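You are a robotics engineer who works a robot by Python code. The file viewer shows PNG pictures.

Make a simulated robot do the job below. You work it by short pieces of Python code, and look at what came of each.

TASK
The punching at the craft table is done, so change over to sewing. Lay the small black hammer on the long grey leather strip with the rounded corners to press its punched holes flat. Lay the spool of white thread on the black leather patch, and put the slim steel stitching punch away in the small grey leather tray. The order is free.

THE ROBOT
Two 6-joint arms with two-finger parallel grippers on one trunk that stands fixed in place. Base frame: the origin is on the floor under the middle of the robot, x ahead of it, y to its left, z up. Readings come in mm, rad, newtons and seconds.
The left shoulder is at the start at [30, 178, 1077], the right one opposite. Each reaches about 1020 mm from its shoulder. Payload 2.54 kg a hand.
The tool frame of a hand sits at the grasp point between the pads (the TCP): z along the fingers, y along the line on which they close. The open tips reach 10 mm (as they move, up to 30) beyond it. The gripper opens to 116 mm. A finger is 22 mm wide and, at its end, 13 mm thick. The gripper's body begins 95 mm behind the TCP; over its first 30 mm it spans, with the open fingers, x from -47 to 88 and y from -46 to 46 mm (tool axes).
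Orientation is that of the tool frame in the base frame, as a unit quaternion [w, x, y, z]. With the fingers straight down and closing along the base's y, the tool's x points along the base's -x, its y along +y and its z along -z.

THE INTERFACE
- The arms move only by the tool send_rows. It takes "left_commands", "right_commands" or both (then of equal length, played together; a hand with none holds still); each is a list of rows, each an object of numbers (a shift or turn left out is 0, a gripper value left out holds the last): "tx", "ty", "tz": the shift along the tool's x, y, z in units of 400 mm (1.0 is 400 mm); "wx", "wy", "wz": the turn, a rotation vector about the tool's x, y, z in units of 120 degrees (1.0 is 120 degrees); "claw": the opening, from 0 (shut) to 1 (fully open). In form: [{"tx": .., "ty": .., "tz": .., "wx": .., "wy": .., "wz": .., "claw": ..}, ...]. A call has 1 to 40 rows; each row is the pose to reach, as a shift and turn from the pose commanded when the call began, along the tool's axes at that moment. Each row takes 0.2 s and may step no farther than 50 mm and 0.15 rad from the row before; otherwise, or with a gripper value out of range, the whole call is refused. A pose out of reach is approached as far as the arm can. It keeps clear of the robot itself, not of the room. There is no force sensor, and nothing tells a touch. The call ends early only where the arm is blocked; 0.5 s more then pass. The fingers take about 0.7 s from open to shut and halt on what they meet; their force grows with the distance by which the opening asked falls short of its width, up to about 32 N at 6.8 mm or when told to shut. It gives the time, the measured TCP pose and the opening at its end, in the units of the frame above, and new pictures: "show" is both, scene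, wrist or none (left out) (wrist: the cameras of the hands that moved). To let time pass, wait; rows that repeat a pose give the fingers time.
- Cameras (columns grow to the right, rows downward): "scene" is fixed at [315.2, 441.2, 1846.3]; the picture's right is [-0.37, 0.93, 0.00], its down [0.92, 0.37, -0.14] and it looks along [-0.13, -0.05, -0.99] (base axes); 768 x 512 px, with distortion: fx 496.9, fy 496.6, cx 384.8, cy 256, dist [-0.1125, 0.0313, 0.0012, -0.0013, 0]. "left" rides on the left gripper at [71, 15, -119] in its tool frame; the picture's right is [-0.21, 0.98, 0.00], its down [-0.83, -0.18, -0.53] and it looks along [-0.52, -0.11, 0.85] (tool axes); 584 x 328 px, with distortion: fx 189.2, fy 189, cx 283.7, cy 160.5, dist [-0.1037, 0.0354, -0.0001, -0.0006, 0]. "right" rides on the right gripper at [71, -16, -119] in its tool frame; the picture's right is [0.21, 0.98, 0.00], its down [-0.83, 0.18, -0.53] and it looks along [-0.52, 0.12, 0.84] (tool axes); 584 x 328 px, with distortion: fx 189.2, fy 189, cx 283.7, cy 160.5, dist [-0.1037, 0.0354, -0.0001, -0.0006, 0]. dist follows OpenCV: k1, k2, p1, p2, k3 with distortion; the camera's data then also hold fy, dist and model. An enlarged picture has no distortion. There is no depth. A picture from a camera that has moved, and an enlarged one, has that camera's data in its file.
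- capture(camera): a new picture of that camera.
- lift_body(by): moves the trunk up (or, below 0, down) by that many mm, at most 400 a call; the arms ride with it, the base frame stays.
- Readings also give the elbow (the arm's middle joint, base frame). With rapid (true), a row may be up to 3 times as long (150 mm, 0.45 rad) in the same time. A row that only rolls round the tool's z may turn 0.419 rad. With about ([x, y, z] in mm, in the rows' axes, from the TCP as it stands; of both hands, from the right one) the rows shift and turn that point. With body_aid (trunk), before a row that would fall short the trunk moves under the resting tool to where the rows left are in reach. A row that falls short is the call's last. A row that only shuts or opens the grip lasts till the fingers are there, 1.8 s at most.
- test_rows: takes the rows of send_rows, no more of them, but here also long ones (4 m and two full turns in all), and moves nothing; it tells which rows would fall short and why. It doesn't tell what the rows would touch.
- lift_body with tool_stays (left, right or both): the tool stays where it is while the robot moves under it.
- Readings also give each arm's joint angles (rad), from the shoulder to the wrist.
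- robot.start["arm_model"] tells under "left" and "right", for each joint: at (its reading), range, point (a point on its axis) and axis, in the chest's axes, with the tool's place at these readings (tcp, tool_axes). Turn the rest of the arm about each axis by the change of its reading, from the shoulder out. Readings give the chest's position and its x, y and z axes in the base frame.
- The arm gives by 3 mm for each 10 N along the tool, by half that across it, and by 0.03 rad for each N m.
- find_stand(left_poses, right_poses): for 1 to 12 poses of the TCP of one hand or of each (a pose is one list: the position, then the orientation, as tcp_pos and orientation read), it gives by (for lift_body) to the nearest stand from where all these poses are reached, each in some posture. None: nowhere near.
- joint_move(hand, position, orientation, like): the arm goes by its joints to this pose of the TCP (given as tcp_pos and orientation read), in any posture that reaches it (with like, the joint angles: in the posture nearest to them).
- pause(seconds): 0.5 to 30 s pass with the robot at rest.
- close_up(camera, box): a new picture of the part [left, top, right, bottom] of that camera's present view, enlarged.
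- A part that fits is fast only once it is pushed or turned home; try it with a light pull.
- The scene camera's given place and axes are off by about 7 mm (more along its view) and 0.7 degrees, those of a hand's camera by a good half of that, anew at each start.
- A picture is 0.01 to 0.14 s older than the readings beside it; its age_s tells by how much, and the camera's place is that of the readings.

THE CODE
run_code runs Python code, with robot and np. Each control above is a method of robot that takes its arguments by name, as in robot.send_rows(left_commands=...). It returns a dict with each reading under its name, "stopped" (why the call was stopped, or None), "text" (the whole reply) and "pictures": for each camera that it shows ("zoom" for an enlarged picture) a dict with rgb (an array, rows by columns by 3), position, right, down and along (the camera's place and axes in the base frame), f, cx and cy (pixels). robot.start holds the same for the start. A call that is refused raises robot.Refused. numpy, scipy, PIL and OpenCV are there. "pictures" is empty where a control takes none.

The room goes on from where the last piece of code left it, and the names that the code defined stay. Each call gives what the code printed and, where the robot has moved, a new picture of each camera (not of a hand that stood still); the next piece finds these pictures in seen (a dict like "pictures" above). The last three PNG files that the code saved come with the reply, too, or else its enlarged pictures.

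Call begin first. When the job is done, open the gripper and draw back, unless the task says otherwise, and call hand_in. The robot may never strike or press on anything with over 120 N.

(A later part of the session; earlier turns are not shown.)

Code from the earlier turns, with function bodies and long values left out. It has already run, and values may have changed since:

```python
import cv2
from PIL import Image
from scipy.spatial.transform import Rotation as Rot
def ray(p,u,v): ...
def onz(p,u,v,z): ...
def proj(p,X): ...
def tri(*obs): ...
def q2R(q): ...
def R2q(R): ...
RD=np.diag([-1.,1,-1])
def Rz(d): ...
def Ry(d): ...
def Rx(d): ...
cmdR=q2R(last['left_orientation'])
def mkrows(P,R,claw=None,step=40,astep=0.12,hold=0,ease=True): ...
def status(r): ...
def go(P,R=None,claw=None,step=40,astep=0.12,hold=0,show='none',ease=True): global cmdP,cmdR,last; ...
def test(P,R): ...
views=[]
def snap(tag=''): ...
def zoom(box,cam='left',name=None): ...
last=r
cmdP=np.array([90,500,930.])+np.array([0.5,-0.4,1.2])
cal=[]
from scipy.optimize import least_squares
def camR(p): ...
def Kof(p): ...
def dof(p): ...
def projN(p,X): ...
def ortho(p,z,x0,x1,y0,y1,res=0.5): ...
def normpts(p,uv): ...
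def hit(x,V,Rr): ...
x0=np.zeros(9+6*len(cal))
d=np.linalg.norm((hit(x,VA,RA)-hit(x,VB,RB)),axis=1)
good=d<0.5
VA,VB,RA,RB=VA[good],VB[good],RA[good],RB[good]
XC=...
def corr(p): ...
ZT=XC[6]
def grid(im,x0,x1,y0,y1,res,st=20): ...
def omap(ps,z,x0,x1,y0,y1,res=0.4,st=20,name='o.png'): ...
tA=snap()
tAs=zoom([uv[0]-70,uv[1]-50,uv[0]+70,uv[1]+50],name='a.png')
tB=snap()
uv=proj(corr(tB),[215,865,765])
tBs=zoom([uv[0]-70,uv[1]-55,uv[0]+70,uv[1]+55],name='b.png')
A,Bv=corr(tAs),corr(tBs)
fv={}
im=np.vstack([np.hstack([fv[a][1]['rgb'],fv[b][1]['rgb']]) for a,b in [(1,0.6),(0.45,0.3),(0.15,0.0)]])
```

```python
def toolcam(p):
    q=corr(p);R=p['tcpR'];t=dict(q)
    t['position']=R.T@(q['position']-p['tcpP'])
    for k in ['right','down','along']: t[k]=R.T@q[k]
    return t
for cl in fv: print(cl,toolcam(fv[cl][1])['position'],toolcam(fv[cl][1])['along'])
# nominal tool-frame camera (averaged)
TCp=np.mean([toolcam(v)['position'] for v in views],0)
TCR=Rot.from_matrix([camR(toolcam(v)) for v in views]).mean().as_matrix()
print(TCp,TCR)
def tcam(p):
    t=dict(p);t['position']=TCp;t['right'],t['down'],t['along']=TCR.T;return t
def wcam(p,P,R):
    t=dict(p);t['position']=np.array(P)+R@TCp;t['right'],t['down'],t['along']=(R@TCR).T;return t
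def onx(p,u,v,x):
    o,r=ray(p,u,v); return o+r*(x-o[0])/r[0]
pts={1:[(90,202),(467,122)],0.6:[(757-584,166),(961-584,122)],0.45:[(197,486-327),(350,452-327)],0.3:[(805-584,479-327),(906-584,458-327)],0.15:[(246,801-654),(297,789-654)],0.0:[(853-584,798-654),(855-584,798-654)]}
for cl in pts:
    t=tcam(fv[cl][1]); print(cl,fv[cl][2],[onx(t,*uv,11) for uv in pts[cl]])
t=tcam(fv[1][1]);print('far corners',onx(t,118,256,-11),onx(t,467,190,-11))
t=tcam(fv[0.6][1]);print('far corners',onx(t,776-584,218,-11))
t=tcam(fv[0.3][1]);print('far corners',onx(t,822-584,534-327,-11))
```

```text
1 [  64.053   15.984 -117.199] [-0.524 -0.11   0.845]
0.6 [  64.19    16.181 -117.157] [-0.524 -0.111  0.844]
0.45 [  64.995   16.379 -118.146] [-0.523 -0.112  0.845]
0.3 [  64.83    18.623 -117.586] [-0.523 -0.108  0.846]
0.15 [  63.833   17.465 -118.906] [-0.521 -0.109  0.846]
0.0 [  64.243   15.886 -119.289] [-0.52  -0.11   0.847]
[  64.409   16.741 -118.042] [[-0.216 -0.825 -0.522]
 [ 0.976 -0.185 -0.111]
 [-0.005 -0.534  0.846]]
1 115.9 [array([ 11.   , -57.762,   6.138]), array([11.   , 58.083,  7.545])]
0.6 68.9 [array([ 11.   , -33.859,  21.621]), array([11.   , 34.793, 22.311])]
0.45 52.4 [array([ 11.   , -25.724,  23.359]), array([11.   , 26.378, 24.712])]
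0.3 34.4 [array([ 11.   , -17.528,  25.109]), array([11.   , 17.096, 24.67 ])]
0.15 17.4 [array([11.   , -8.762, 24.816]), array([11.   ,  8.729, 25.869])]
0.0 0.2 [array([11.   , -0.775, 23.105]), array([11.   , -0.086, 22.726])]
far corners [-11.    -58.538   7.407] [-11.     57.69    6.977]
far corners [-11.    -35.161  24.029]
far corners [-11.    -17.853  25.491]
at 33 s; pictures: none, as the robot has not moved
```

```python
t=tcam(fv[0.3][1]);print('knuckle',onx(t,371,151,11),onx(t,399,155,11),onx(t,423,195,11),onx(t,391,188,11))
go([60,820,890],Ry(10)@RD,claw=1,hold=2)
def cur(p): return wcam(p,p['tcpP'],p['tcpR'])
f=snap();uv=proj(cur(f),[38,820,755]);pz=zoom([uv[0]-80,uv[1]-60,uv[0]+80,uv[1]+60])
omap([f,pz],ZT+1.5,-40,120,740,900,0.25,name='o.png')
Rs=Rz(-6.2)@RD
test([227,863,785],Rs)
go([227,863.5,850],Rs,claw=0.31,hold=2)
f=snap();uv=proj(cur(f),[227,863,770]);sz=zoom([uv[0]-70,uv[1]-50,uv[0]+70,uv[1]+60],name='a.png')
```

```text
knuckle [11.    29.475  1.21 ] [11.    36.015 -5.003] [ 11.     36.518 -28.038] [ 11.     30.512 -22.024]
t 35.0 P [ 61.1 818.3 888.4] err [ 1.1 -1.7 -1.6] rerr [-0.104 -0.016  0.124] w 115.8 J [1.459, 0.724, 0.0, 1.916, -0.171, 1.588, -1.457] chest [1.0, 2.2, 977.7] stop None
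every row is in reach
t 36.9 P [229.6 863.6 848. ] err [ 2.6  0.1 -2. ] rerr [-0.216  0.241  0.012] w 35.6 J [1.288, 0.977, 0.0, 1.815, -0.002, 1.571, -1.393] chest [1.3, 1.9, 978.0] stop None
at 37 s; pictures: scene, left, o.png, a.png
```

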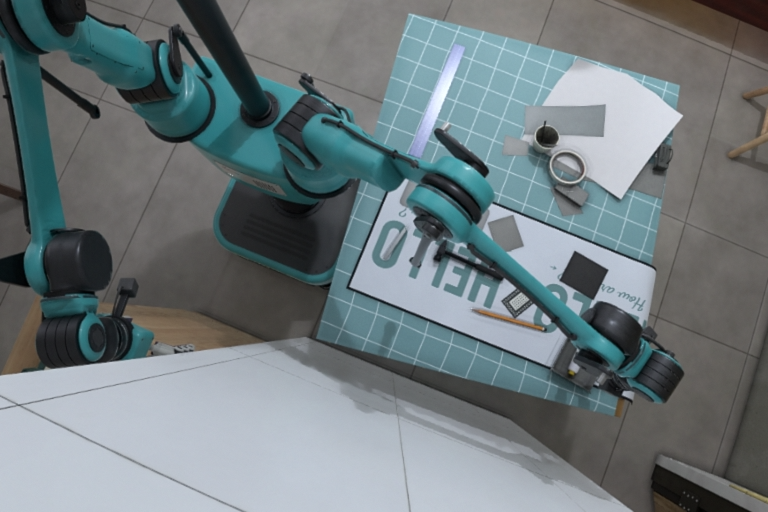

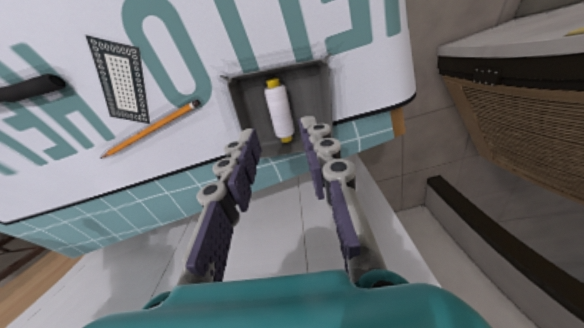

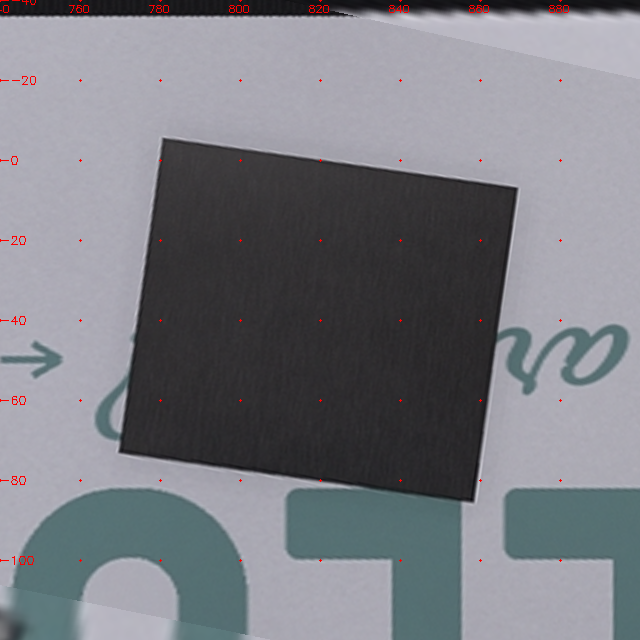

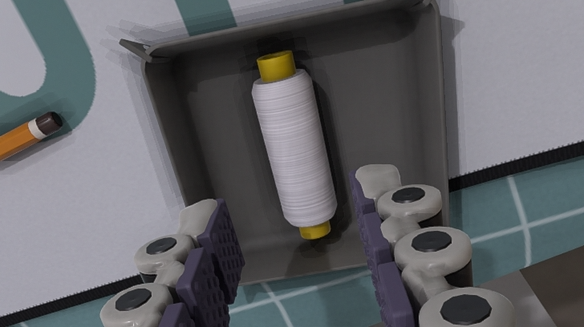

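```python
def tmap(p,dz,half=60,res=0.2,w=None,name='t.png'):
    # map in tool frame, plane dz beyond the TCP; rows: -x_tool (base +x at yaw 0), cols: +y_tool
    t=tcam(p)
    a=np.arange(-half,half,res);X,Y=np.meshgrid(-a,a,indexing='ij')
    uv=projN(t,np.column_stack([X.ravel(),Y.ravel(),np.full(X.size,dz)])).astype(np.float32)
    im=cv2.remap(p['rgb'],uv[:,0].reshape(X.shape),uv[:,1].reshape(X.shape),cv2.INTER_CUBIC)
    def px(x,y): return (int(round((y+half)/res)),int(round((-x+half)/res)))
    for i in range(-half//10*10,half+1,10):
        for j in range(-half//10*10,half+1,10): cv2.circle(im,px(i,j),1,(255,0,0),-1)
    cv2.line(im,px(-half,0),px(half,0),(0,255,0),1);cv2.line(im,px(0,-half),px(0,half),(0,255,0),1)
    if w is not None:
        for s in(-1,1):
            cv2.rectangle(im,px(-11,s*w/2),px(11,s*(w/2+13)),(255,255,0),1);cv2.rectangle(im,px(-11,s*w/2),px(11,s*(w/2+19)),(255,128,0),1)
    if name: Image.fromarray(im).save(name)
    return im
Image.fromarray(np.hstack([tmap(sz,848.5-766.5,w=35.6,name=None),tmap(sz,848.5-779,w=35.6,name=None)])).save('t.png')
```

```text
at 37 s; pictures: t.png
```

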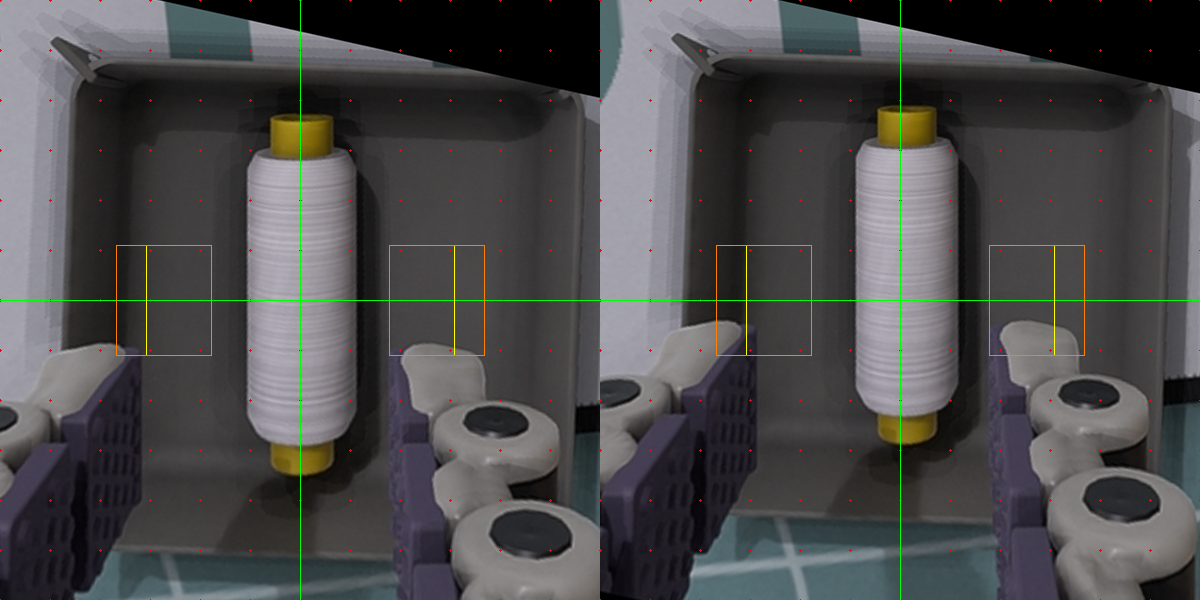

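```python
go([226,863.8,805],Rs,step=15,hold=1)
s1=zoom([200,60,370,200])
go([226,863.8,788],Rs,step=8,hold=1)
s2=zoom([200,60,370,200])
Image.fromarray(np.hstack([s1['rgb'],s2['rgb']])).save('a.png')
```

```text
t 38.5 P [227.8 863.2 804.2] err [ 1.8 -0.6 -0.8] rerr [-0.216  0.241  0.126] w 35.6 J [1.292, 1.026, 0.0, 1.913, 0.0, 1.571, -1.396] chest [1.3, 2.0, 978.0] stop None
t 39.9 P [226.9 862.6 786.6] err [ 0.9 -1.2 -1.4] rerr [-0.216  0.241  0.126] w 35.6 J [1.292, 1.049, 0.0, 1.948, 0.0, 1.571, -1.398] chest [1.3, 1.9, 978.0] stop None
at 40 s; pictures: scene, left, a.png
```

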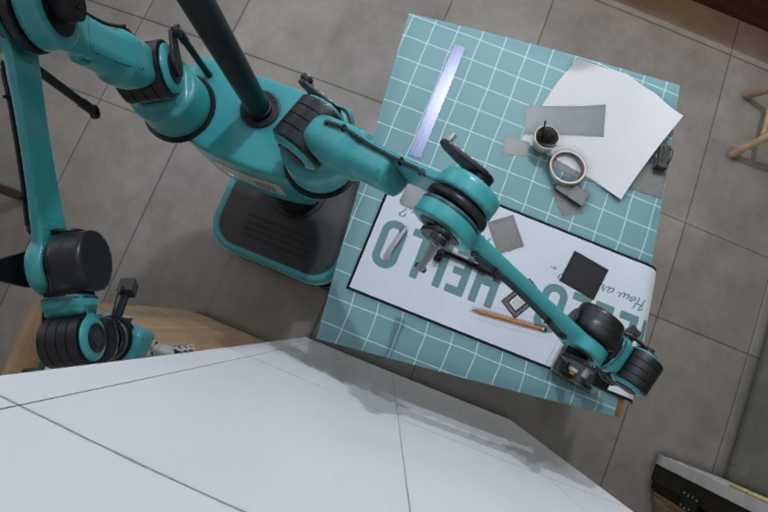

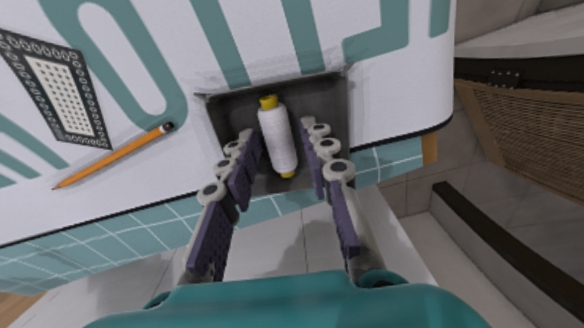

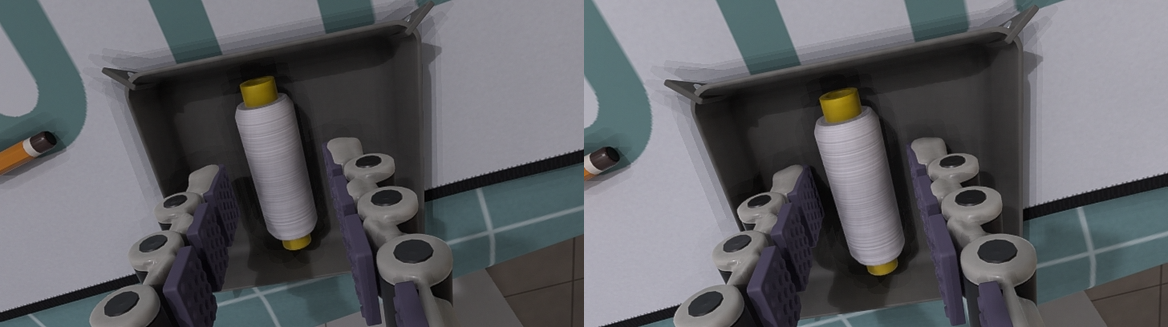

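```python
def grip(c0,c1,n=4,hold=3):
    global last
    rows=[dict(claw=float(c)) for c in list(np.linspace(c0,c1,n+1)[1:])+[c1]*hold]
    r=robot.send_rows(left_commands=rows);last=r;status(r);return r
grip(0.31,0.14,n=4)
s1=zoom([200,60,370,200])
go([226,863.8,800],Rs,step=6,hold=1)
s2=zoom([200,60,370,200])
Image.fromarray(np.hstack([s1['rgb'],s2['rgb']])).save('a.png')
```

```text
t 41.6 P [224.6 862.2 786.2] err [-1.4 -1.6 -1.8] rerr [-0.127 -0.223  0.355] w 20.8 J [1.295, 1.045, 0.0, 1.951, 0.005, 1.569, -1.4] chest [1.3, 1.8, 978.0] stop None
t 42.9 P [225.9 862.9 798.2] err [-0.1 -0.9 -1.8] rerr [-0.127 -0.223  0.355] w 20.8 J [1.295, 1.028, 0.0, 1.925, 0.005, 1.569, -1.4] chest [1.3, 1.9, 978.0] stop None
at 43 s; pictures: scene, left, a.png
```

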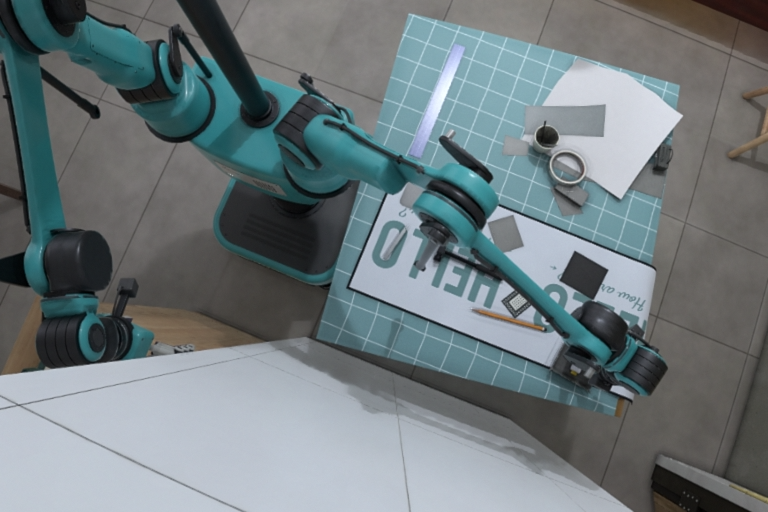

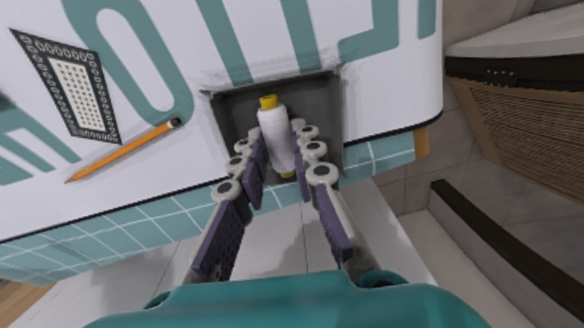

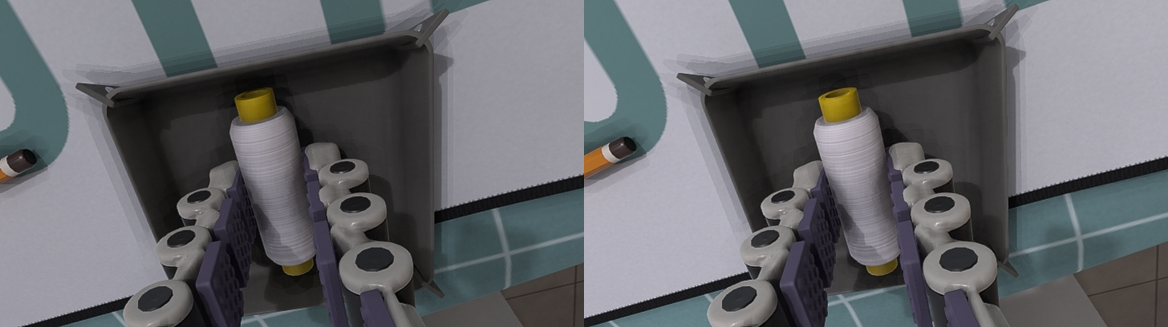

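```python
go([226,863.8,850],Rs,step=20)
Rp=Rz(-7.8)@RD
go([39,820.5,850],Rp,step=30)
go([39,820.5,795],Rp,step=15,hold=1)
s1=zoom([200,60,370,200])
Image.fromarray(np.hstack([tmap(s1,793.5-755.5,w=21,name=None),tmap(s1,20,w=21,name=None)])).save('t.png')
```

```text
t 44.2 P [228.2 862.8 848.2] err [ 2.2 -1.  -1.8] rerr [-0.127 -0.223  0.355] w 20.8 J [1.293, 0.974, 0.0, 1.82, 0.005, 1.569, -1.398] chest [1.2, 1.8, 978.0] stop None
t 46.5 P [ 41.6 820.5 849.2] err [ 2.6  0.  -0.8] rerr [-0.114  0.008  0.347] w 20.8 J [1.557, 0.763, 0.0, 2.004, 0.0, 1.571, -1.688] chest [0.9, 2.4, 977.1] stop None
t 48.3 P [ 40.3 819.9 793.9] err [ 1.3 -0.6 -1.1] rerr [-0.114  0.008  0.347] w 20.8 J [1.557, 0.838, 0.0, 2.131, 0.0, 1.571, -1.688] chest [1.0, 2.4, 977.1] stop None
at 48 s; pictures: scene, left, t.png
```

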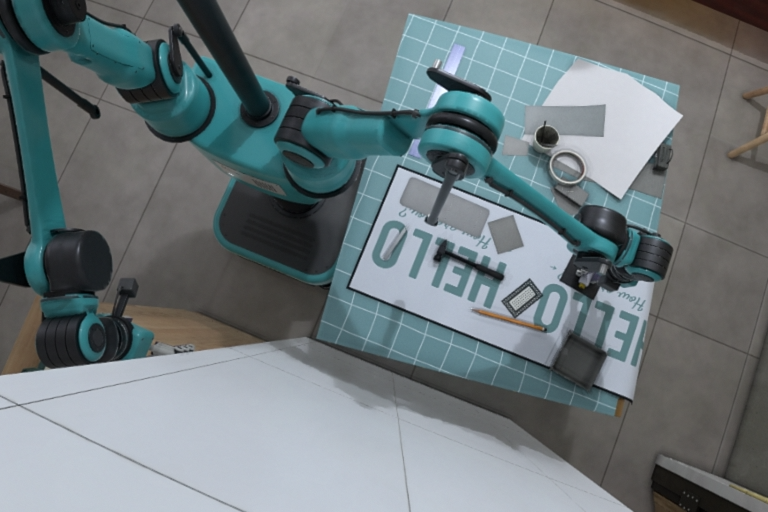

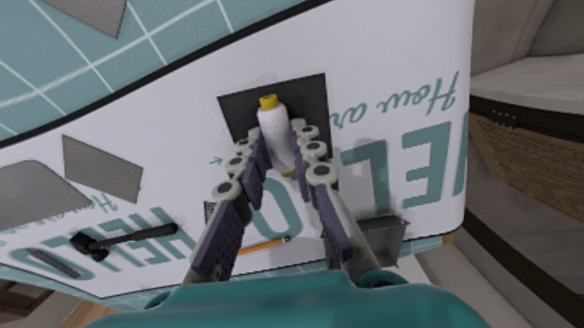

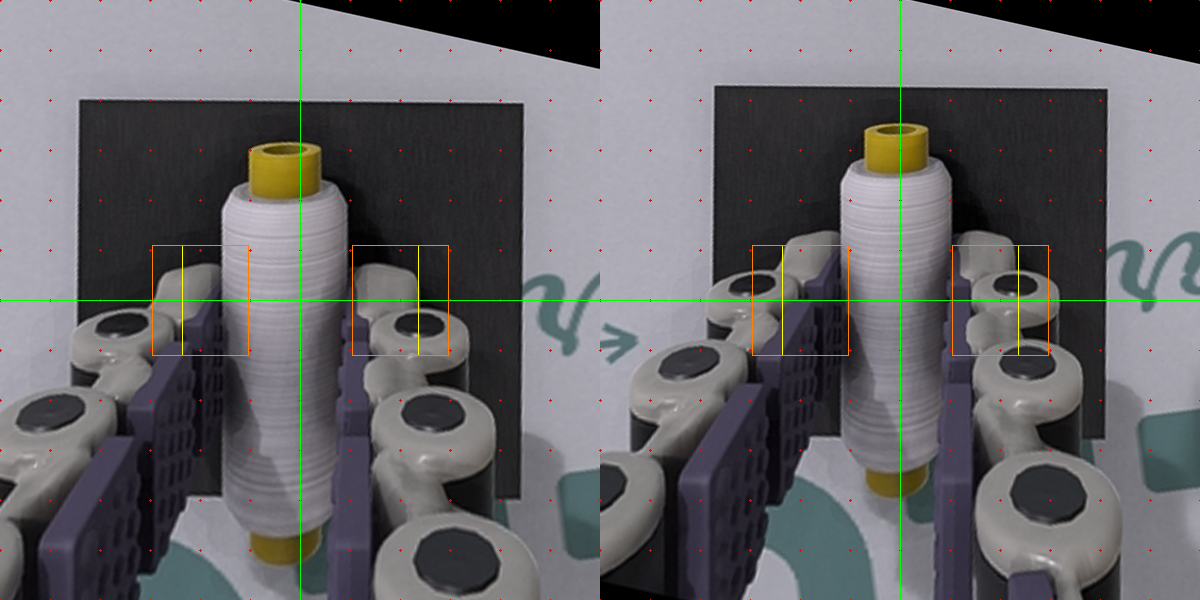

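```python
def tmotion(p0,p1,dz,maskfn=None):
    # motion of the tool (in its own axes) between two pictures, from features on the plane dz beyond the TCP of p0
    g0=cv2.cvtColor(p0['rgb'],cv2.COLOR_RGB2GRAY);g1=cv2.cvtColor(p1['rgb'],cv2.COLOR_RGB2GRAY)
    c=cv2.goodFeaturesToTrack(g0,200,0.02,8)
    c1,st,_=cv2.calcOpticalFlowPyrLK(g0,g1,c,None,winSize=(21,21),maxLevel=3)
    c=c.reshape(-1,2);c1=c1.reshape(-1,2);ok=st.ravel()>0
    t0=tcam(p0);t1=tcam(p1)
    X=np.array([onz(t0,u,v,dz) for u,v in c])
    ok&=(X[:,0]>22)|(np.abs(X[:,1])>70)&(X[:,0]>-20)
    if maskfn: ok&=maskfn(X)
    X=X[ok];c1=c1[ok]
    def f(x): return (projN(t1,Rot.from_rotvec(x[3:]).inv().apply(X-x[:3]))-c1).ravel()
    s=least_squares(lambda x:np.concatenate([f(x),x[3:]/0.003]),np.zeros(6),loss='soft_l1',f_scale=0.2)
    return s.x[:3],np.degrees(s.x[3:]),ok.sum(),np.median(np.abs(f(s.x)))
BX=[150,30,430,190]
p0=zoom(BX);seq=[p0]
for z in [792,790,788.5,787]:
    go([38,820.5,z],Rp,hold=1)
    p=zoom(BX);seq.append(p)
    print(z,tmotion(p0,p,793.7-754,lambda X:(np.abs(X[:,1])>20)|(X[:,0]>38)))
Image.fromarray(np.hstack([seq[0]['rgb'],seq[-1]['rgb']])).save('a.png')
```

```text
t 49.0 P [ 38.2 819.7 790.9] err [ 0.2 -0.8 -1.1] rerr [-0.114  0.008  0.347] w 20.8 J [1.559, 0.843, 0.0, 2.136, 0.0, 1.571, -1.689] chest [1.0, 2.4, 977.1] stop None
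792 (array([ 0.963, -0.123,  2.992]), array([ 0.02 , -0.006,  0.008]), np.int64(55), np.float64(0.1120832562731664))
t 49.6 P [ 38.9 818.1 789.5] err [ 0.9 -2.4 -0.5] rerr [-0.114  0.008  0.347] w 20.8 J [1.557, 0.845, 0.0, 2.142, 0.0, 1.571, -1.689] chest [1.0, 2.4, 977.1] stop None
790 (array([ 0.538, -0.672,  4.699]), array([ 0.026, -0.004,  0.021]), np.int64(52), np.float64(0.4497589197202245))
t 50.5 P [ 38.8 818.2 786.7] err [ 0.8 -2.3 -1.8] rerr [-0.114  0.008  0.347] w 20.8 J [1.559, 0.846, 0.0, 2.147, 0.0, 1.571, -1.689] chest [1.0, 2.4, 977.1] stop None
788.5 (array([ 0.83 , -0.512,  6.548]), array([ 0.069,  0.004, -0.143]), np.int64(46), np.float64(1.4544295089910548))
t 51.0 P [ 38.7 820.8 786.5] err [ 0.7  0.3 -0.5] rerr [-0.114  0.008  0.347] w 20.8 J [1.559, 0.85, 0.0, 2.147, 0.0, 1.571, -1.689] chest [1.0, 2.4, 977.1] stop None
787 (array([ 0.875, -0.229,  7.492]), array([0.187, 0.008, 0.057]), np.int64(53), np.float64(0.36988778404334255))
at 51 s; pictures: scene, left, a.png
```

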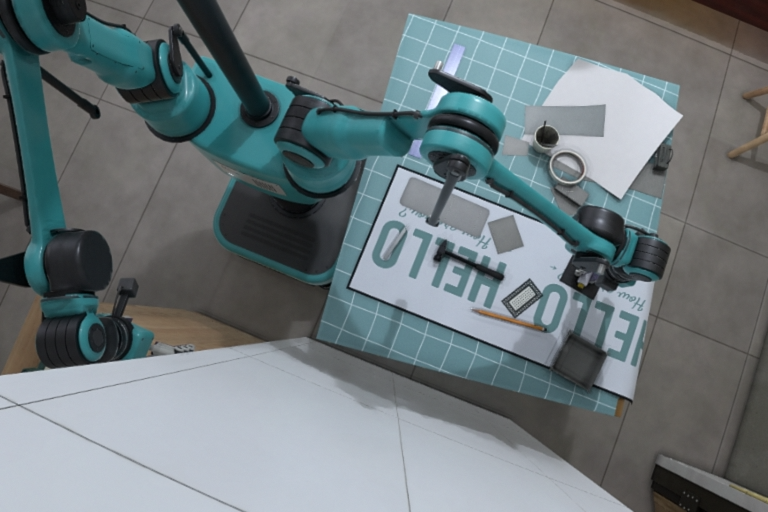

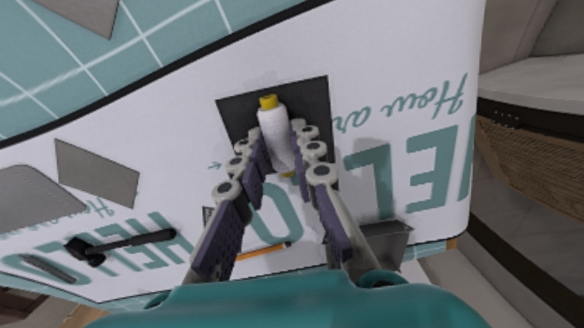

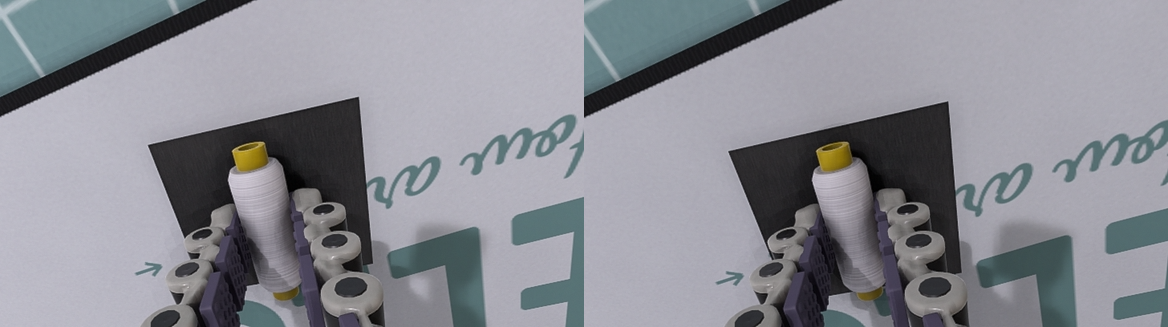

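```python
go([38,820.5,786],Rp,hold=2)
p=zoom(BX);seq.append(p)
zz=[795,792,790,788.5,787,786]
for i in range(1,len(seq)):
    print(zz[i-1]-zz[i],tmotion(seq[i-1],seq[i],zz[i-1]-1.3-754,lambda X:(np.abs(X[:,1])>38)&(X[:,0]>0)|(X[:,0]>38)|(X[:,1]>60)))
```

```text
t 51.6 P [ 38.1 820.1 785.6] err [ 0.1 -0.4 -0.4] rerr [-0.114  0.008  0.347] w 20.8 J [1.559, 0.852, 0.0, 2.149, 0.0, 1.571, -1.689] chest [1.0, 2.5, 977.1] stop None
3 (array([ 0.968, -0.121,  2.981]), array([ 0.024, -0.014,  0.009]), np.int64(54), np.float64(0.11056453236318475))
2 (array([-0.179,  0.935,  1.719]), array([ 0.856, -0.002,  0.508]), np.int64(51), np.float64(0.9845424257647863))
1.5 (array([0.248, 0.003, 2.026]), array([ 0.038, -0.004,  0.019]), np.int64(51), np.float64(0.16154523299357493))
1.5 (array([0.094, 0.427, 0.706]), array([ 0.101,  0.025, -0.034]), np.int64(50), np.float64(0.2588860056871596))
1 (array([0.231, 0.516, 1.019]), array([ 0.045,  0.006, -0.007]), np.int64(53), np.float64(0.04827612210100085))
at 52 s; pictures: scene, 116_zoom.png
```

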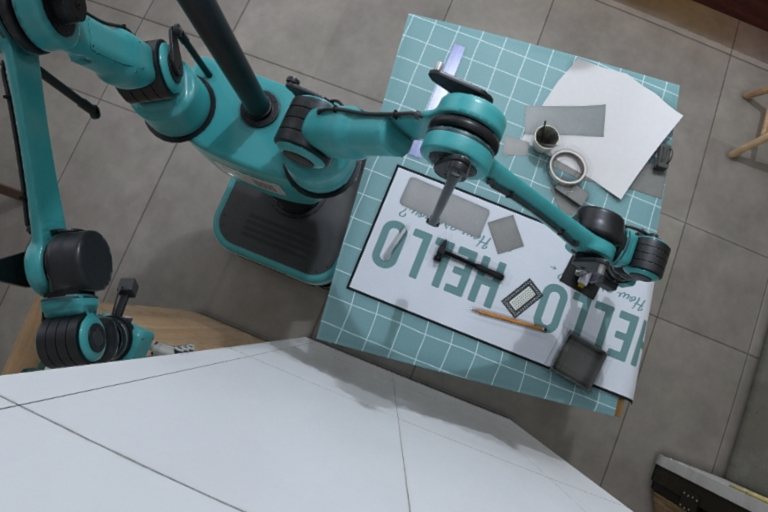

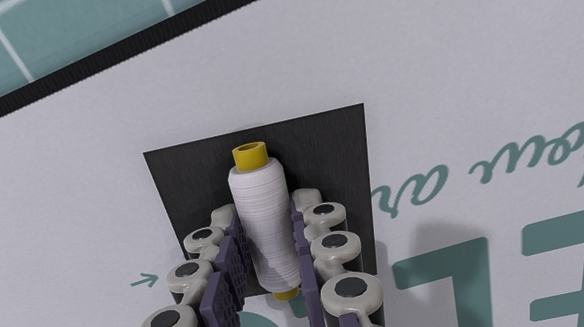

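```python
from scipy.ndimage import map_coordinates,gaussian_filter
def hp(p,s=1.2):
    g=np.log(cv2.cvtColor(p['rgb'],cv2.COLOR_RGB2GRAY).astype(float)+10)
    return gaussian_filter(g,s)-gaussian_filter(g,s*4)
def dmotion(p0,p1,dz,mask,init=(0,0,0)):
    t0=tcam(p0);t1=tcam(p1);x=np.r_[init,0,0,0].astype(float)
    for s in (3,1.2):
        a=hp(p0,s);b=hp(p1,s)
        gy,gx=np.gradient(a);gm=np.hypot(gx,gy)
        m=mask&(gm>np.percentile(gm[mask],80));v,u=np.nonzero(m)
        n=normpts(t0,np.column_stack([u,v]))@TCR.T;X=TCp+n*((dz-TCp[2])/n[:,2])[:,None]
        def f(x):
            uv=projN(t1,Rot.from_rotvec(x[3:]/200).inv().apply(X-x[:3]))
            return np.r_[(map_coordinates(b,[uv[:,1],uv[:,0]],order=1,mode='nearest')-a[v,u])/0.03,x[3:]*3]
        x=least_squares(f,x,loss='soft_l1',diff_step=None).x
    return x[:3],np.degrees(x[3:]/200)
m=np.zeros(seq[0]['rgb'].shape[:2],bool);m[15:135,15:-15]=1;m[15:200,15:210]=1;m[15:-15,385:-15]=1;m[15:180,310:-15]=1
for i in range(1,len(seq)): print(zz[0]-zz[i],dmotion(seq[0],seq[i],39.7,m,(1,0,zz[0]-zz[i])))
# spool motion in the hand
for i in range(1,len(seq)):
    a=cv2.cvtColor(seq[0]['rgb'],cv2.COLOR_RGB2GRAY).astype(np.float32);b=cv2.cvtColor(seq[i]['rgb'],cv2.COLOR_RGB2GRAY).astype(np.float32)
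    c=np.array([[[250,160]],[[286,293]],[[322,211]],[[202,237]]],np.float32)
    c1,_,_=cv2.calcOpticalFlowPyrLK(a.astype(np.uint8),b.astype(np.uint8),c,None,winSize=(25,25),maxLevel=1);print((c1-c).reshape(-1))
```

```text
3 (array([ 0.963, -0.099,  2.966]), array([ 0.036, -0.012,  0.005]))
5 (array([ 0.493, -0.77 ,  4.613]), array([ 0.028, -0.016,  0.003]))
6.5 (array([ 0.7  , -0.832,  6.627]), array([ 0.044, -0.006,  0.004]))
8 (array([ 0.866, -0.455,  7.467]), array([ 0.066, -0.012,  0.003]))
9 (array([1.113, 0.036, 8.553]), array([ 0.072, -0.006,  0.002]))
[-0.639  0.289 -1.461  0.403 -0.04   0.022 -0.027  0.05 ]
[-2.512  0.819 -2.872  0.616 -0.076  0.051 -0.057  0.097]
[-4.308  1.477 -7.434  1.125 -0.122  0.078 -0.081  0.139]
[-1.187  0.501 -3.442  0.968 -0.064  0.039 -0.038  0.068]
[-0.908  0.434 -4.345  1.254 -0.062  0.035 -0.026  0.058]
at 52 s; pictures: none, as the robot has not moved
```

```python
for z in [785,784]:
    go([38,820.5,z],Rp,hold=2)
    p=zoom(BX);seq.append(p);zz.append(z)
    print(795-z,dmotion(seq[0],p,39.7,m,(1,0,795-z)))
a=zoom([235,80,325,190],name='a.png')
```

```text
t 52.3 P [ 39.2 820.8 785.1] err [1.2 0.3 0.1] rerr [-0.114  0.008  0.347] w 20.8 J [1.559, 0.852, 0.0, 2.152, 0.0, 1.571, -1.689] chest [1.0, 2.4, 977.1] stop None
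10 (array([ 0.826, -0.474,  9.462]), array([ 0.056, -0.005, -0.002]))
t 53.0 P [ 39.  819.4 782.8] err [ 1.  -1.1 -1.2] rerr [-0.114  0.008  0.347] w 20.8 J [1.559, 0.855, 0.0, 2.152, 0.0, 1.571, -1.689] chest [1.0, 2.4, 977.1] stop None
11 (array([ 0.982, -0.044, 10.391]), array([0.074, 0.004, 0.007]))
at 53 s; pictures: scene, a.png
```

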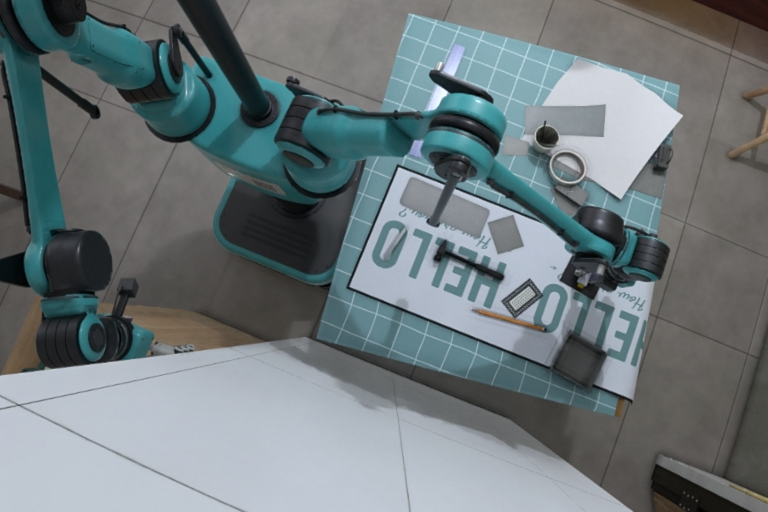

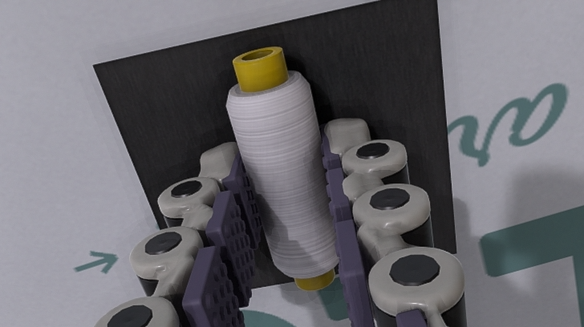

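```python
def caps(p):
    r=p['rgb'].astype(float);y=np.clip((r[...,0]+r[...,1])/2-r[...,2]-25,0,20)
    out=[]
    for sl in [(slice(125,185),slice(220,280)),(slice(280,310),slice(265,310))]:
        w=y[sl];v,u=np.mgrid[sl];out+=[(w*u).sum()/w.sum(),(w*v).sum()/w.sum(),w.sum()/20]
    return np.array(out)
for z,p in zip(zz,seq): print(z,caps(p))
# distance of the patch from its known size
t=tcam(seq[-1])
```

```text
795 [249.823 156.146 850.3   285.576 294.657 161.325]
792 [249.829 156.17  843.125 285.488 294.683 159.825]
790 [249.835 156.173 836.45  285.305 294.742 151.175]
788.5 [249.838 156.184 830.35  285.302 294.79  147.55 ]
787 [249.862 156.168 841.55  285.301 294.753 156.05 ]
786 [249.839 156.171 842.425 285.365 294.75  157.425]
785 [249.82  156.194 837.45  285.26  294.778 152.8  ]
784 [249.84  156.183 841.3   285.281 294.768 156.675]
at 53 s; pictures: none, as the robot has not moved
```

```python
prev=10.39
for z in [783,782,781,780]:
    go([38,820.5,z],Rp,hold=2)
    p=zoom(BX);seq.append(p);zz.append(z)
    dm=dmotion(seq[0],p,39.7,m,(1,0,794.5-z));c=caps(p)
    print(795-z,dm,c)
    if dm[0][2]<795-z-1.15 or abs(c[1]-156.18)>0.3: break
a=zoom([235,80,325,190],name='a.png')
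```

```text
t 53.7 P [ 38.9 819.6 782.5] err [ 0.9 -0.9 -0.5] rerr [-0.114  0.008  0.233] w 20.8 J [1.559, 0.857, 0.0, 2.152, 0.0, 1.571, -1.691] chest [1.0, 2.2, 977.1] stop None
12 (array([ 1.028,  0.095, 10.668]), array([ 0.09 , -0.   ,  0.015])) [249.849 156.192 841.25  285.213 294.763 155.925]
at 54 s; pictures: scene, a.png
```

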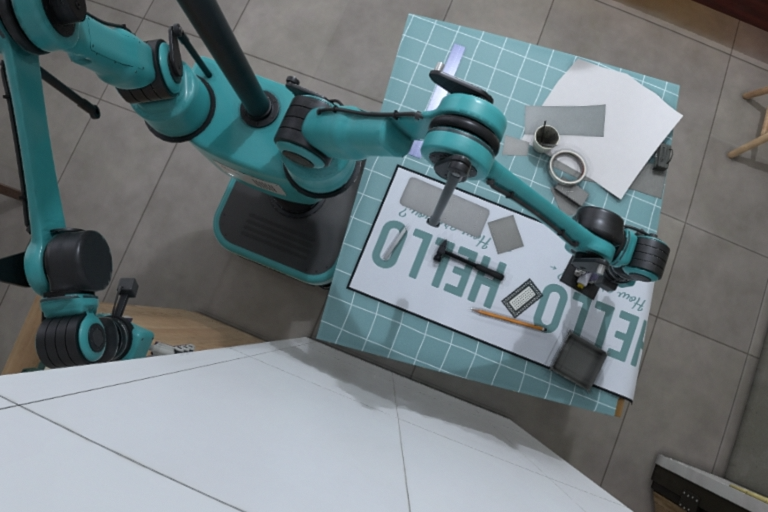

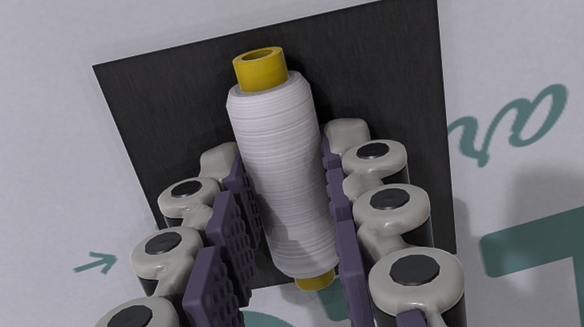

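```python
go([38,820.5,783.6],Rp,hold=1)
grip(0.14,0.32,n=6,hold=2)
a=zoom([235,80,325,190])
last=robot.pause(seconds=1.5)
b=zoom([235,80,325,190])
Image.fromarray(np.hstack([a['rgb'],b['rgb']])).save('a.png')
```

```text
t 54.2 P [ 38.9 819.7 782.5] err [ 0.9 -0.8 -1.1] rerr [-0.114  0.008  0.233] w 20.8 J [1.559, 0.857, 0.0, 2.152, 0.0, 1.571, -1.691] chest [1.0, 2.2, 977.1] stop None
t 61.0 P [ 37.9 819.9 784.1] err [-0.1 -0.6  0.5] rerr [-0.122 -0.107  0.347] w 37.1 J [1.56, 0.857, 0.0, 2.152, 0.0, 1.573, -1.691] chest [0.9, 2.1, 977.1] stop None
at 63 s; pictures: scene, left, a.png
```

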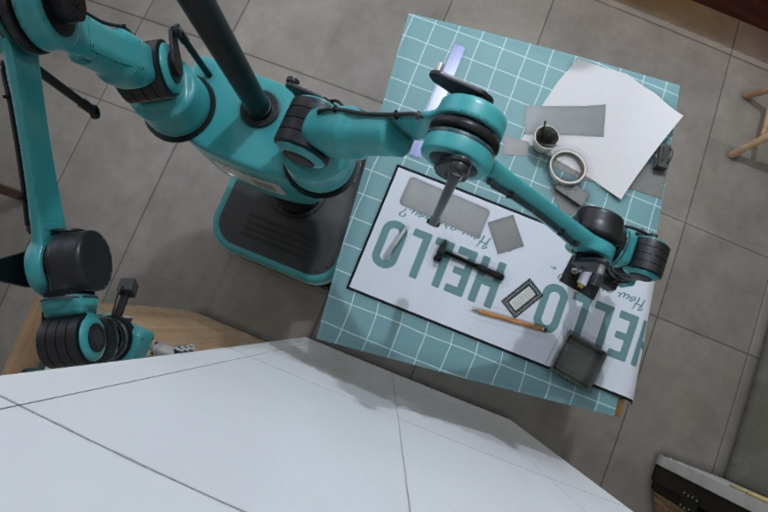

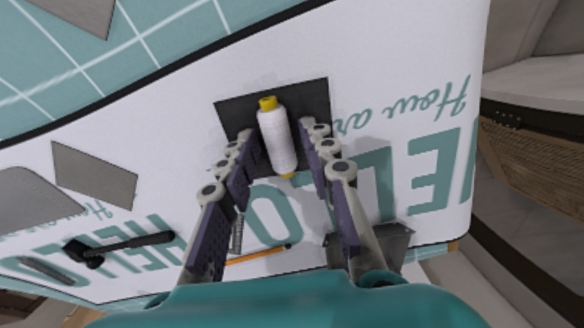

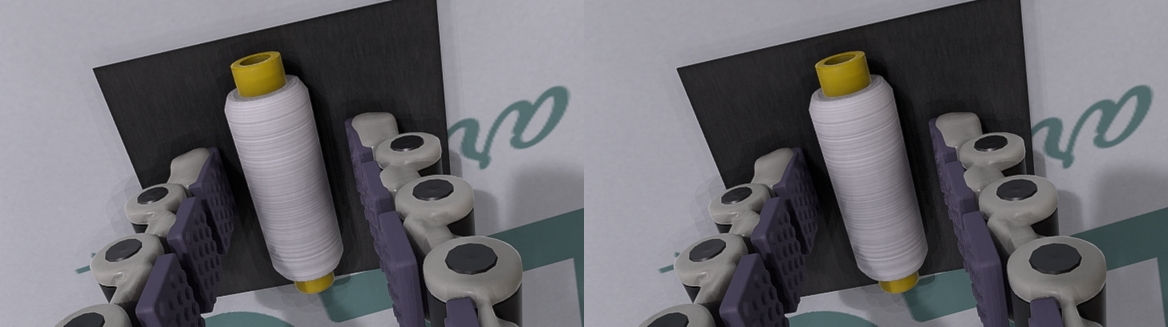

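```python
go([38,820.5,810],Rp,step=8)
go([45,820.5,870],Rp,step=25,hold=1)
f=snap();uv=proj(cur(f),[40,820,760]);pz2=zoom([uv[0]-70,uv[1]-50,uv[0]+70,uv[1]+50],name='a.png')
Rq=Rz(-12.5)@RD
test([130,392,781],Rq)
go([130,392,870],Rq,step=40,claw=0.6)
go([130,392,835],Rq,step=20,hold=2)
f=snap();uv=proj(cur(f),[130,392,758]);q1=zoom([uv[0]-70,uv[1]-60,uv[0]+70,uv[1]+50],name='b.png')
tmap(q1,834-757,w=30);
```

```text
t 64.3 P [ 38.6 821.2 809.3] err [ 0.6  0.7 -0.7] rerr [-0.122 -0.107  0.233] w 37.1 J [1.559, 0.817, 0.0, 2.094, 0.002, 1.573, -1.691] chest [0.9, 2.4, 977.1] stop None
t 65.7 P [ 46.9 820.4 870.4] err [ 1.9 -0.1  0.4] rerr [-0.122 -0.107  0.233] w 37.1 J [1.548, 0.738, 0.0, 1.958, 0.002, 1.573, -1.681] chest [1.0, 2.3, 977.1] stop None
every row is in reach
t 68.5 P [123.5 415.4 869.6] err [-6.5 23.4 -0.4] rerr [0.025 0.228 0.566] w 69.3 J [1.19, -0.293, 0.0, 2.236, -0.003, 1.571, -1.4] chest [1.5, 0.4, 978.4] stop None
t 69.8 P [125.9 415.2 834.7] err [-4.1 23.2 -0.3] rerr [-0.089  0.24   0.44 ] w 69.3 J [1.189, -0.18, 0.0, 2.412, -0.002, 1.573, -1.4] chest [1.4, 1.4, 975.1] stop None
at 70 s; pictures: scene, left, a.png, b.png, t.png
```

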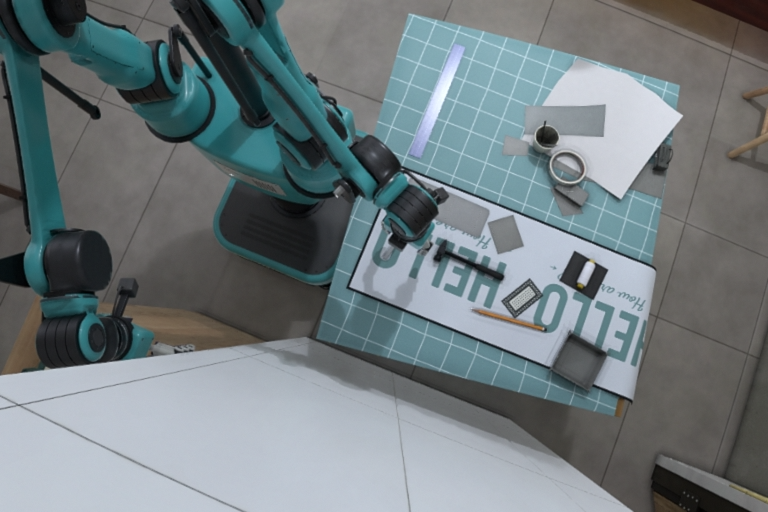

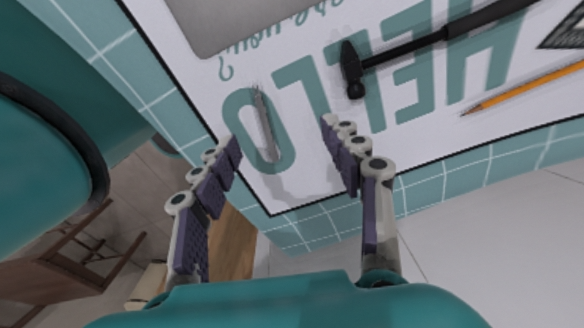

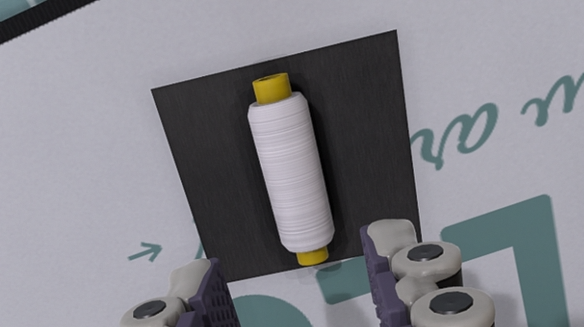

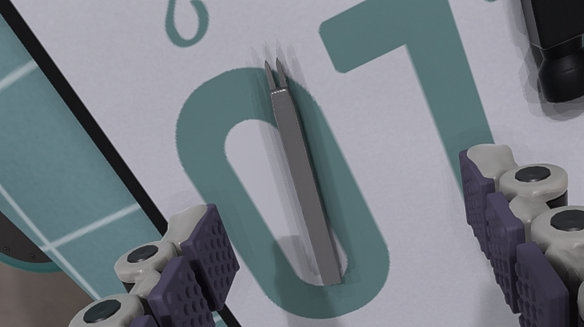

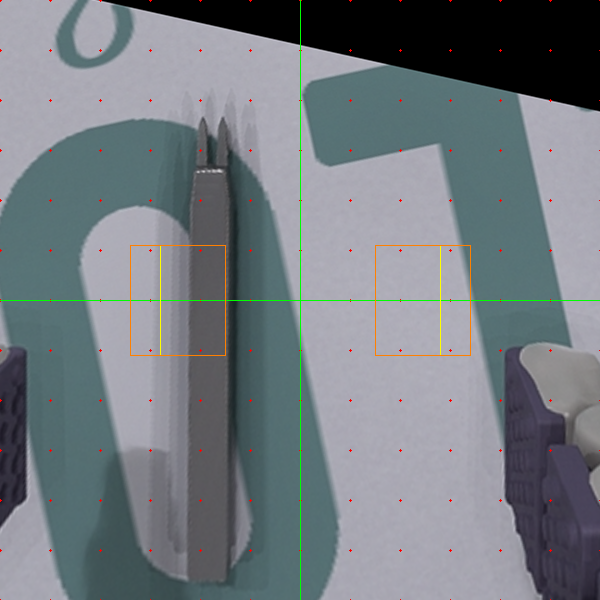

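```python
print(last['text'])
cmdP=np.array([125.0,415.8,835.5])
test([130,392,835],Rq)
test([130,392,782],Rq)
test([130,392,782],Rx(-10)@Rq)
print(robot.find_stand(left_poses=[[130,392,782]+R2q(Rq),[130,392,830]+R2q(Rq)])['text'])
```

```text
time: 69.8
left_tcp_pos: [125.9, 415.2, 834.7]
left_orientation: [-0.002, 0.105, 0.994, -0.001]
left_width: 69.3
left_joint angles: [1.189, -0.18, 0.0, 2.412, -0.002, 1.573, -1.4]
left_elbow: [7.4, 119.1, 1325.8]
right_tcp_pos: [483.2, 76.1, 990.2]
right_orientation: [-0.001, 0.0, 1.0, -0.001]
right_width: 115.9
right_joint angles: [-0.513, 0.288, 0.0, 1.815, 0.0, 1.571, 0.513]
right_elbow: [118.0, -129.9, 1314.9]
left joints allow a turn about the tool's z of: [1.571, -4.363]
trunk travel left (down, up): [-25.0, 515.0]
chest position: [1.4, 1.4, 975.1]
chest axes: [[1.0, 0.0, -0.0016], [0.0, 1.0, -0.0011], [0.0016, 0.0011, 1.0]]
every row is in reach
every row is in reach
every row is in reach
by: 0.0
at 70 s; pictures: scene
```

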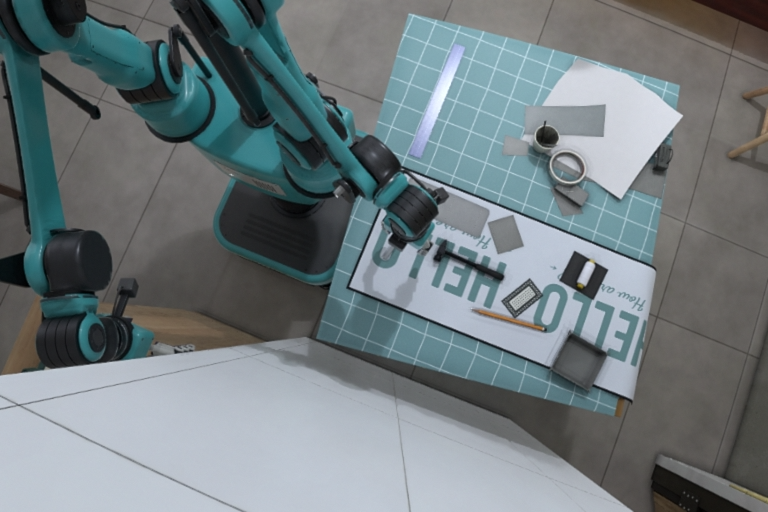

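```python
def status(r):
    P=np.array(r['left_tcp_pos']);R=q2R(r['left_orientation'])
    print('t',r['time'],'P',P,'err',P-cmdP,'rerr',np.degrees(Rot.from_matrix(R@cmdR.T).as_rotvec()),'w',r['left_width'],'J',r['left_joint angles'],'chest',r.get('chest position'),'stop',r['stopped'])
    known=('time','left_','right_','left joints','trunk travel','chest')
    ex=[l for l in r['text'].split('\n') if l and not l.startswith(known)]
    if ex: print('   EXTRA:',ex)
    if np.linalg.norm(P-cmdP)>6: raise RuntimeError('off track')
tgt=cmdP+Rq@np.array([-9,-18.2,0]);print(tgt)
go([tgt[0],tgt[1],825],Rq,step=10,claw=0.25,hold=2)
q2=zoom([215,60,355,190],name='b.png')
tmap(q2,824-759,w=29);
```

```text
[129.847 396.083 835.5  ]
t 71.4 P [130.6 394.2 823.2] err [ 0.753 -1.883 -1.8  ] rerr [-0.19   0.366  0.452] w 29.3 J [1.136, -0.188, 0.0, 2.463, -0.003, 1.573, -1.346] chest [1.4, 1.3, 975.1] stop None
at 71 s; pictures: scene, left, b.png, t.png
```

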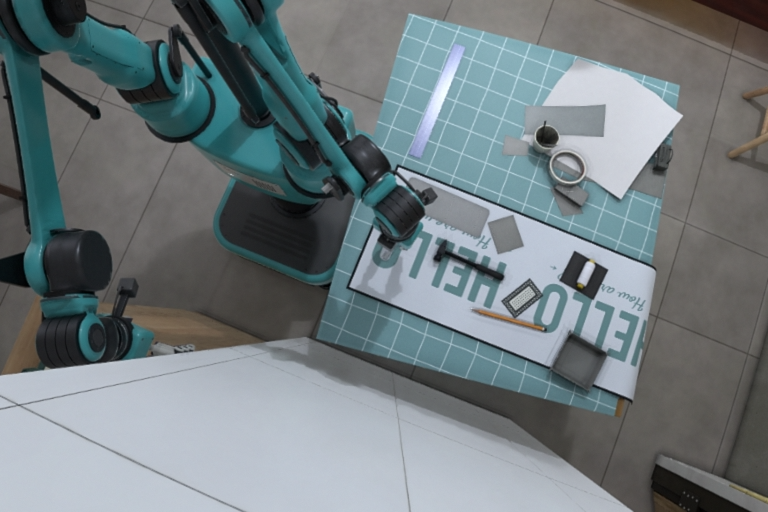

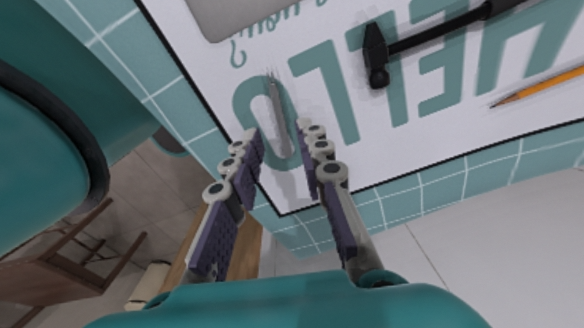

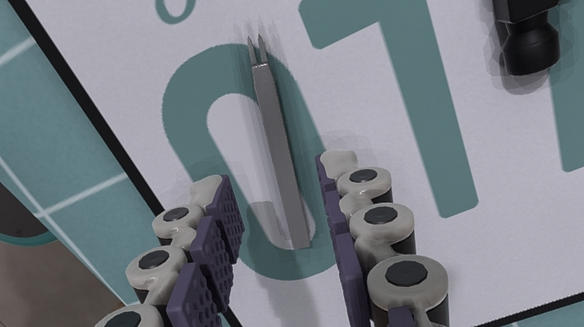

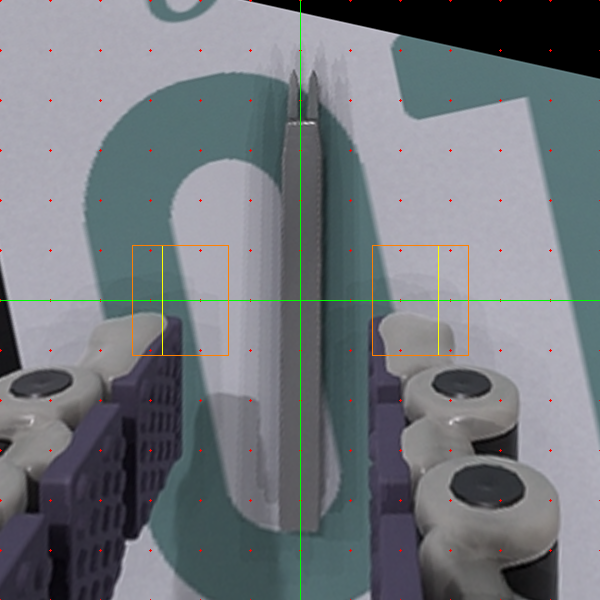

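```python
# thickness from parallax: rear end top corner & shoulder, against the mat
c1=cal[1][1][0];c3=cal[3][1][0]
Image.fromarray(np.hstack([omap(c,ZT,70,190,360,430,0.2,name=None) for c in (cal[1][1][0],cal[4][0],cal[5][1][0],cal[3][1][0])])).save('o.png')
P0=cmdP+Rq@np.array([-2,0.1,0])
go([P0[0],P0[1],792],Rq,step=10,claw=0.2,hold=2)
p0=zoom(BX,name='a.png');print(cmdP)
```

```text
t 73.1 P [131.6 394.1 791.9] err [-0.222 -1.648 -0.1  ] rerr [-0.012 -0.114  0.566] w 23.3 J [1.133, -0.026, 0.0, 2.676, 0.003, 1.567, -1.344] chest [1.4, 1.4, 975.1] stop None
[131.822 395.748 792.   ]
at 73 s; pictures: scene, left, o.png, a.png
```

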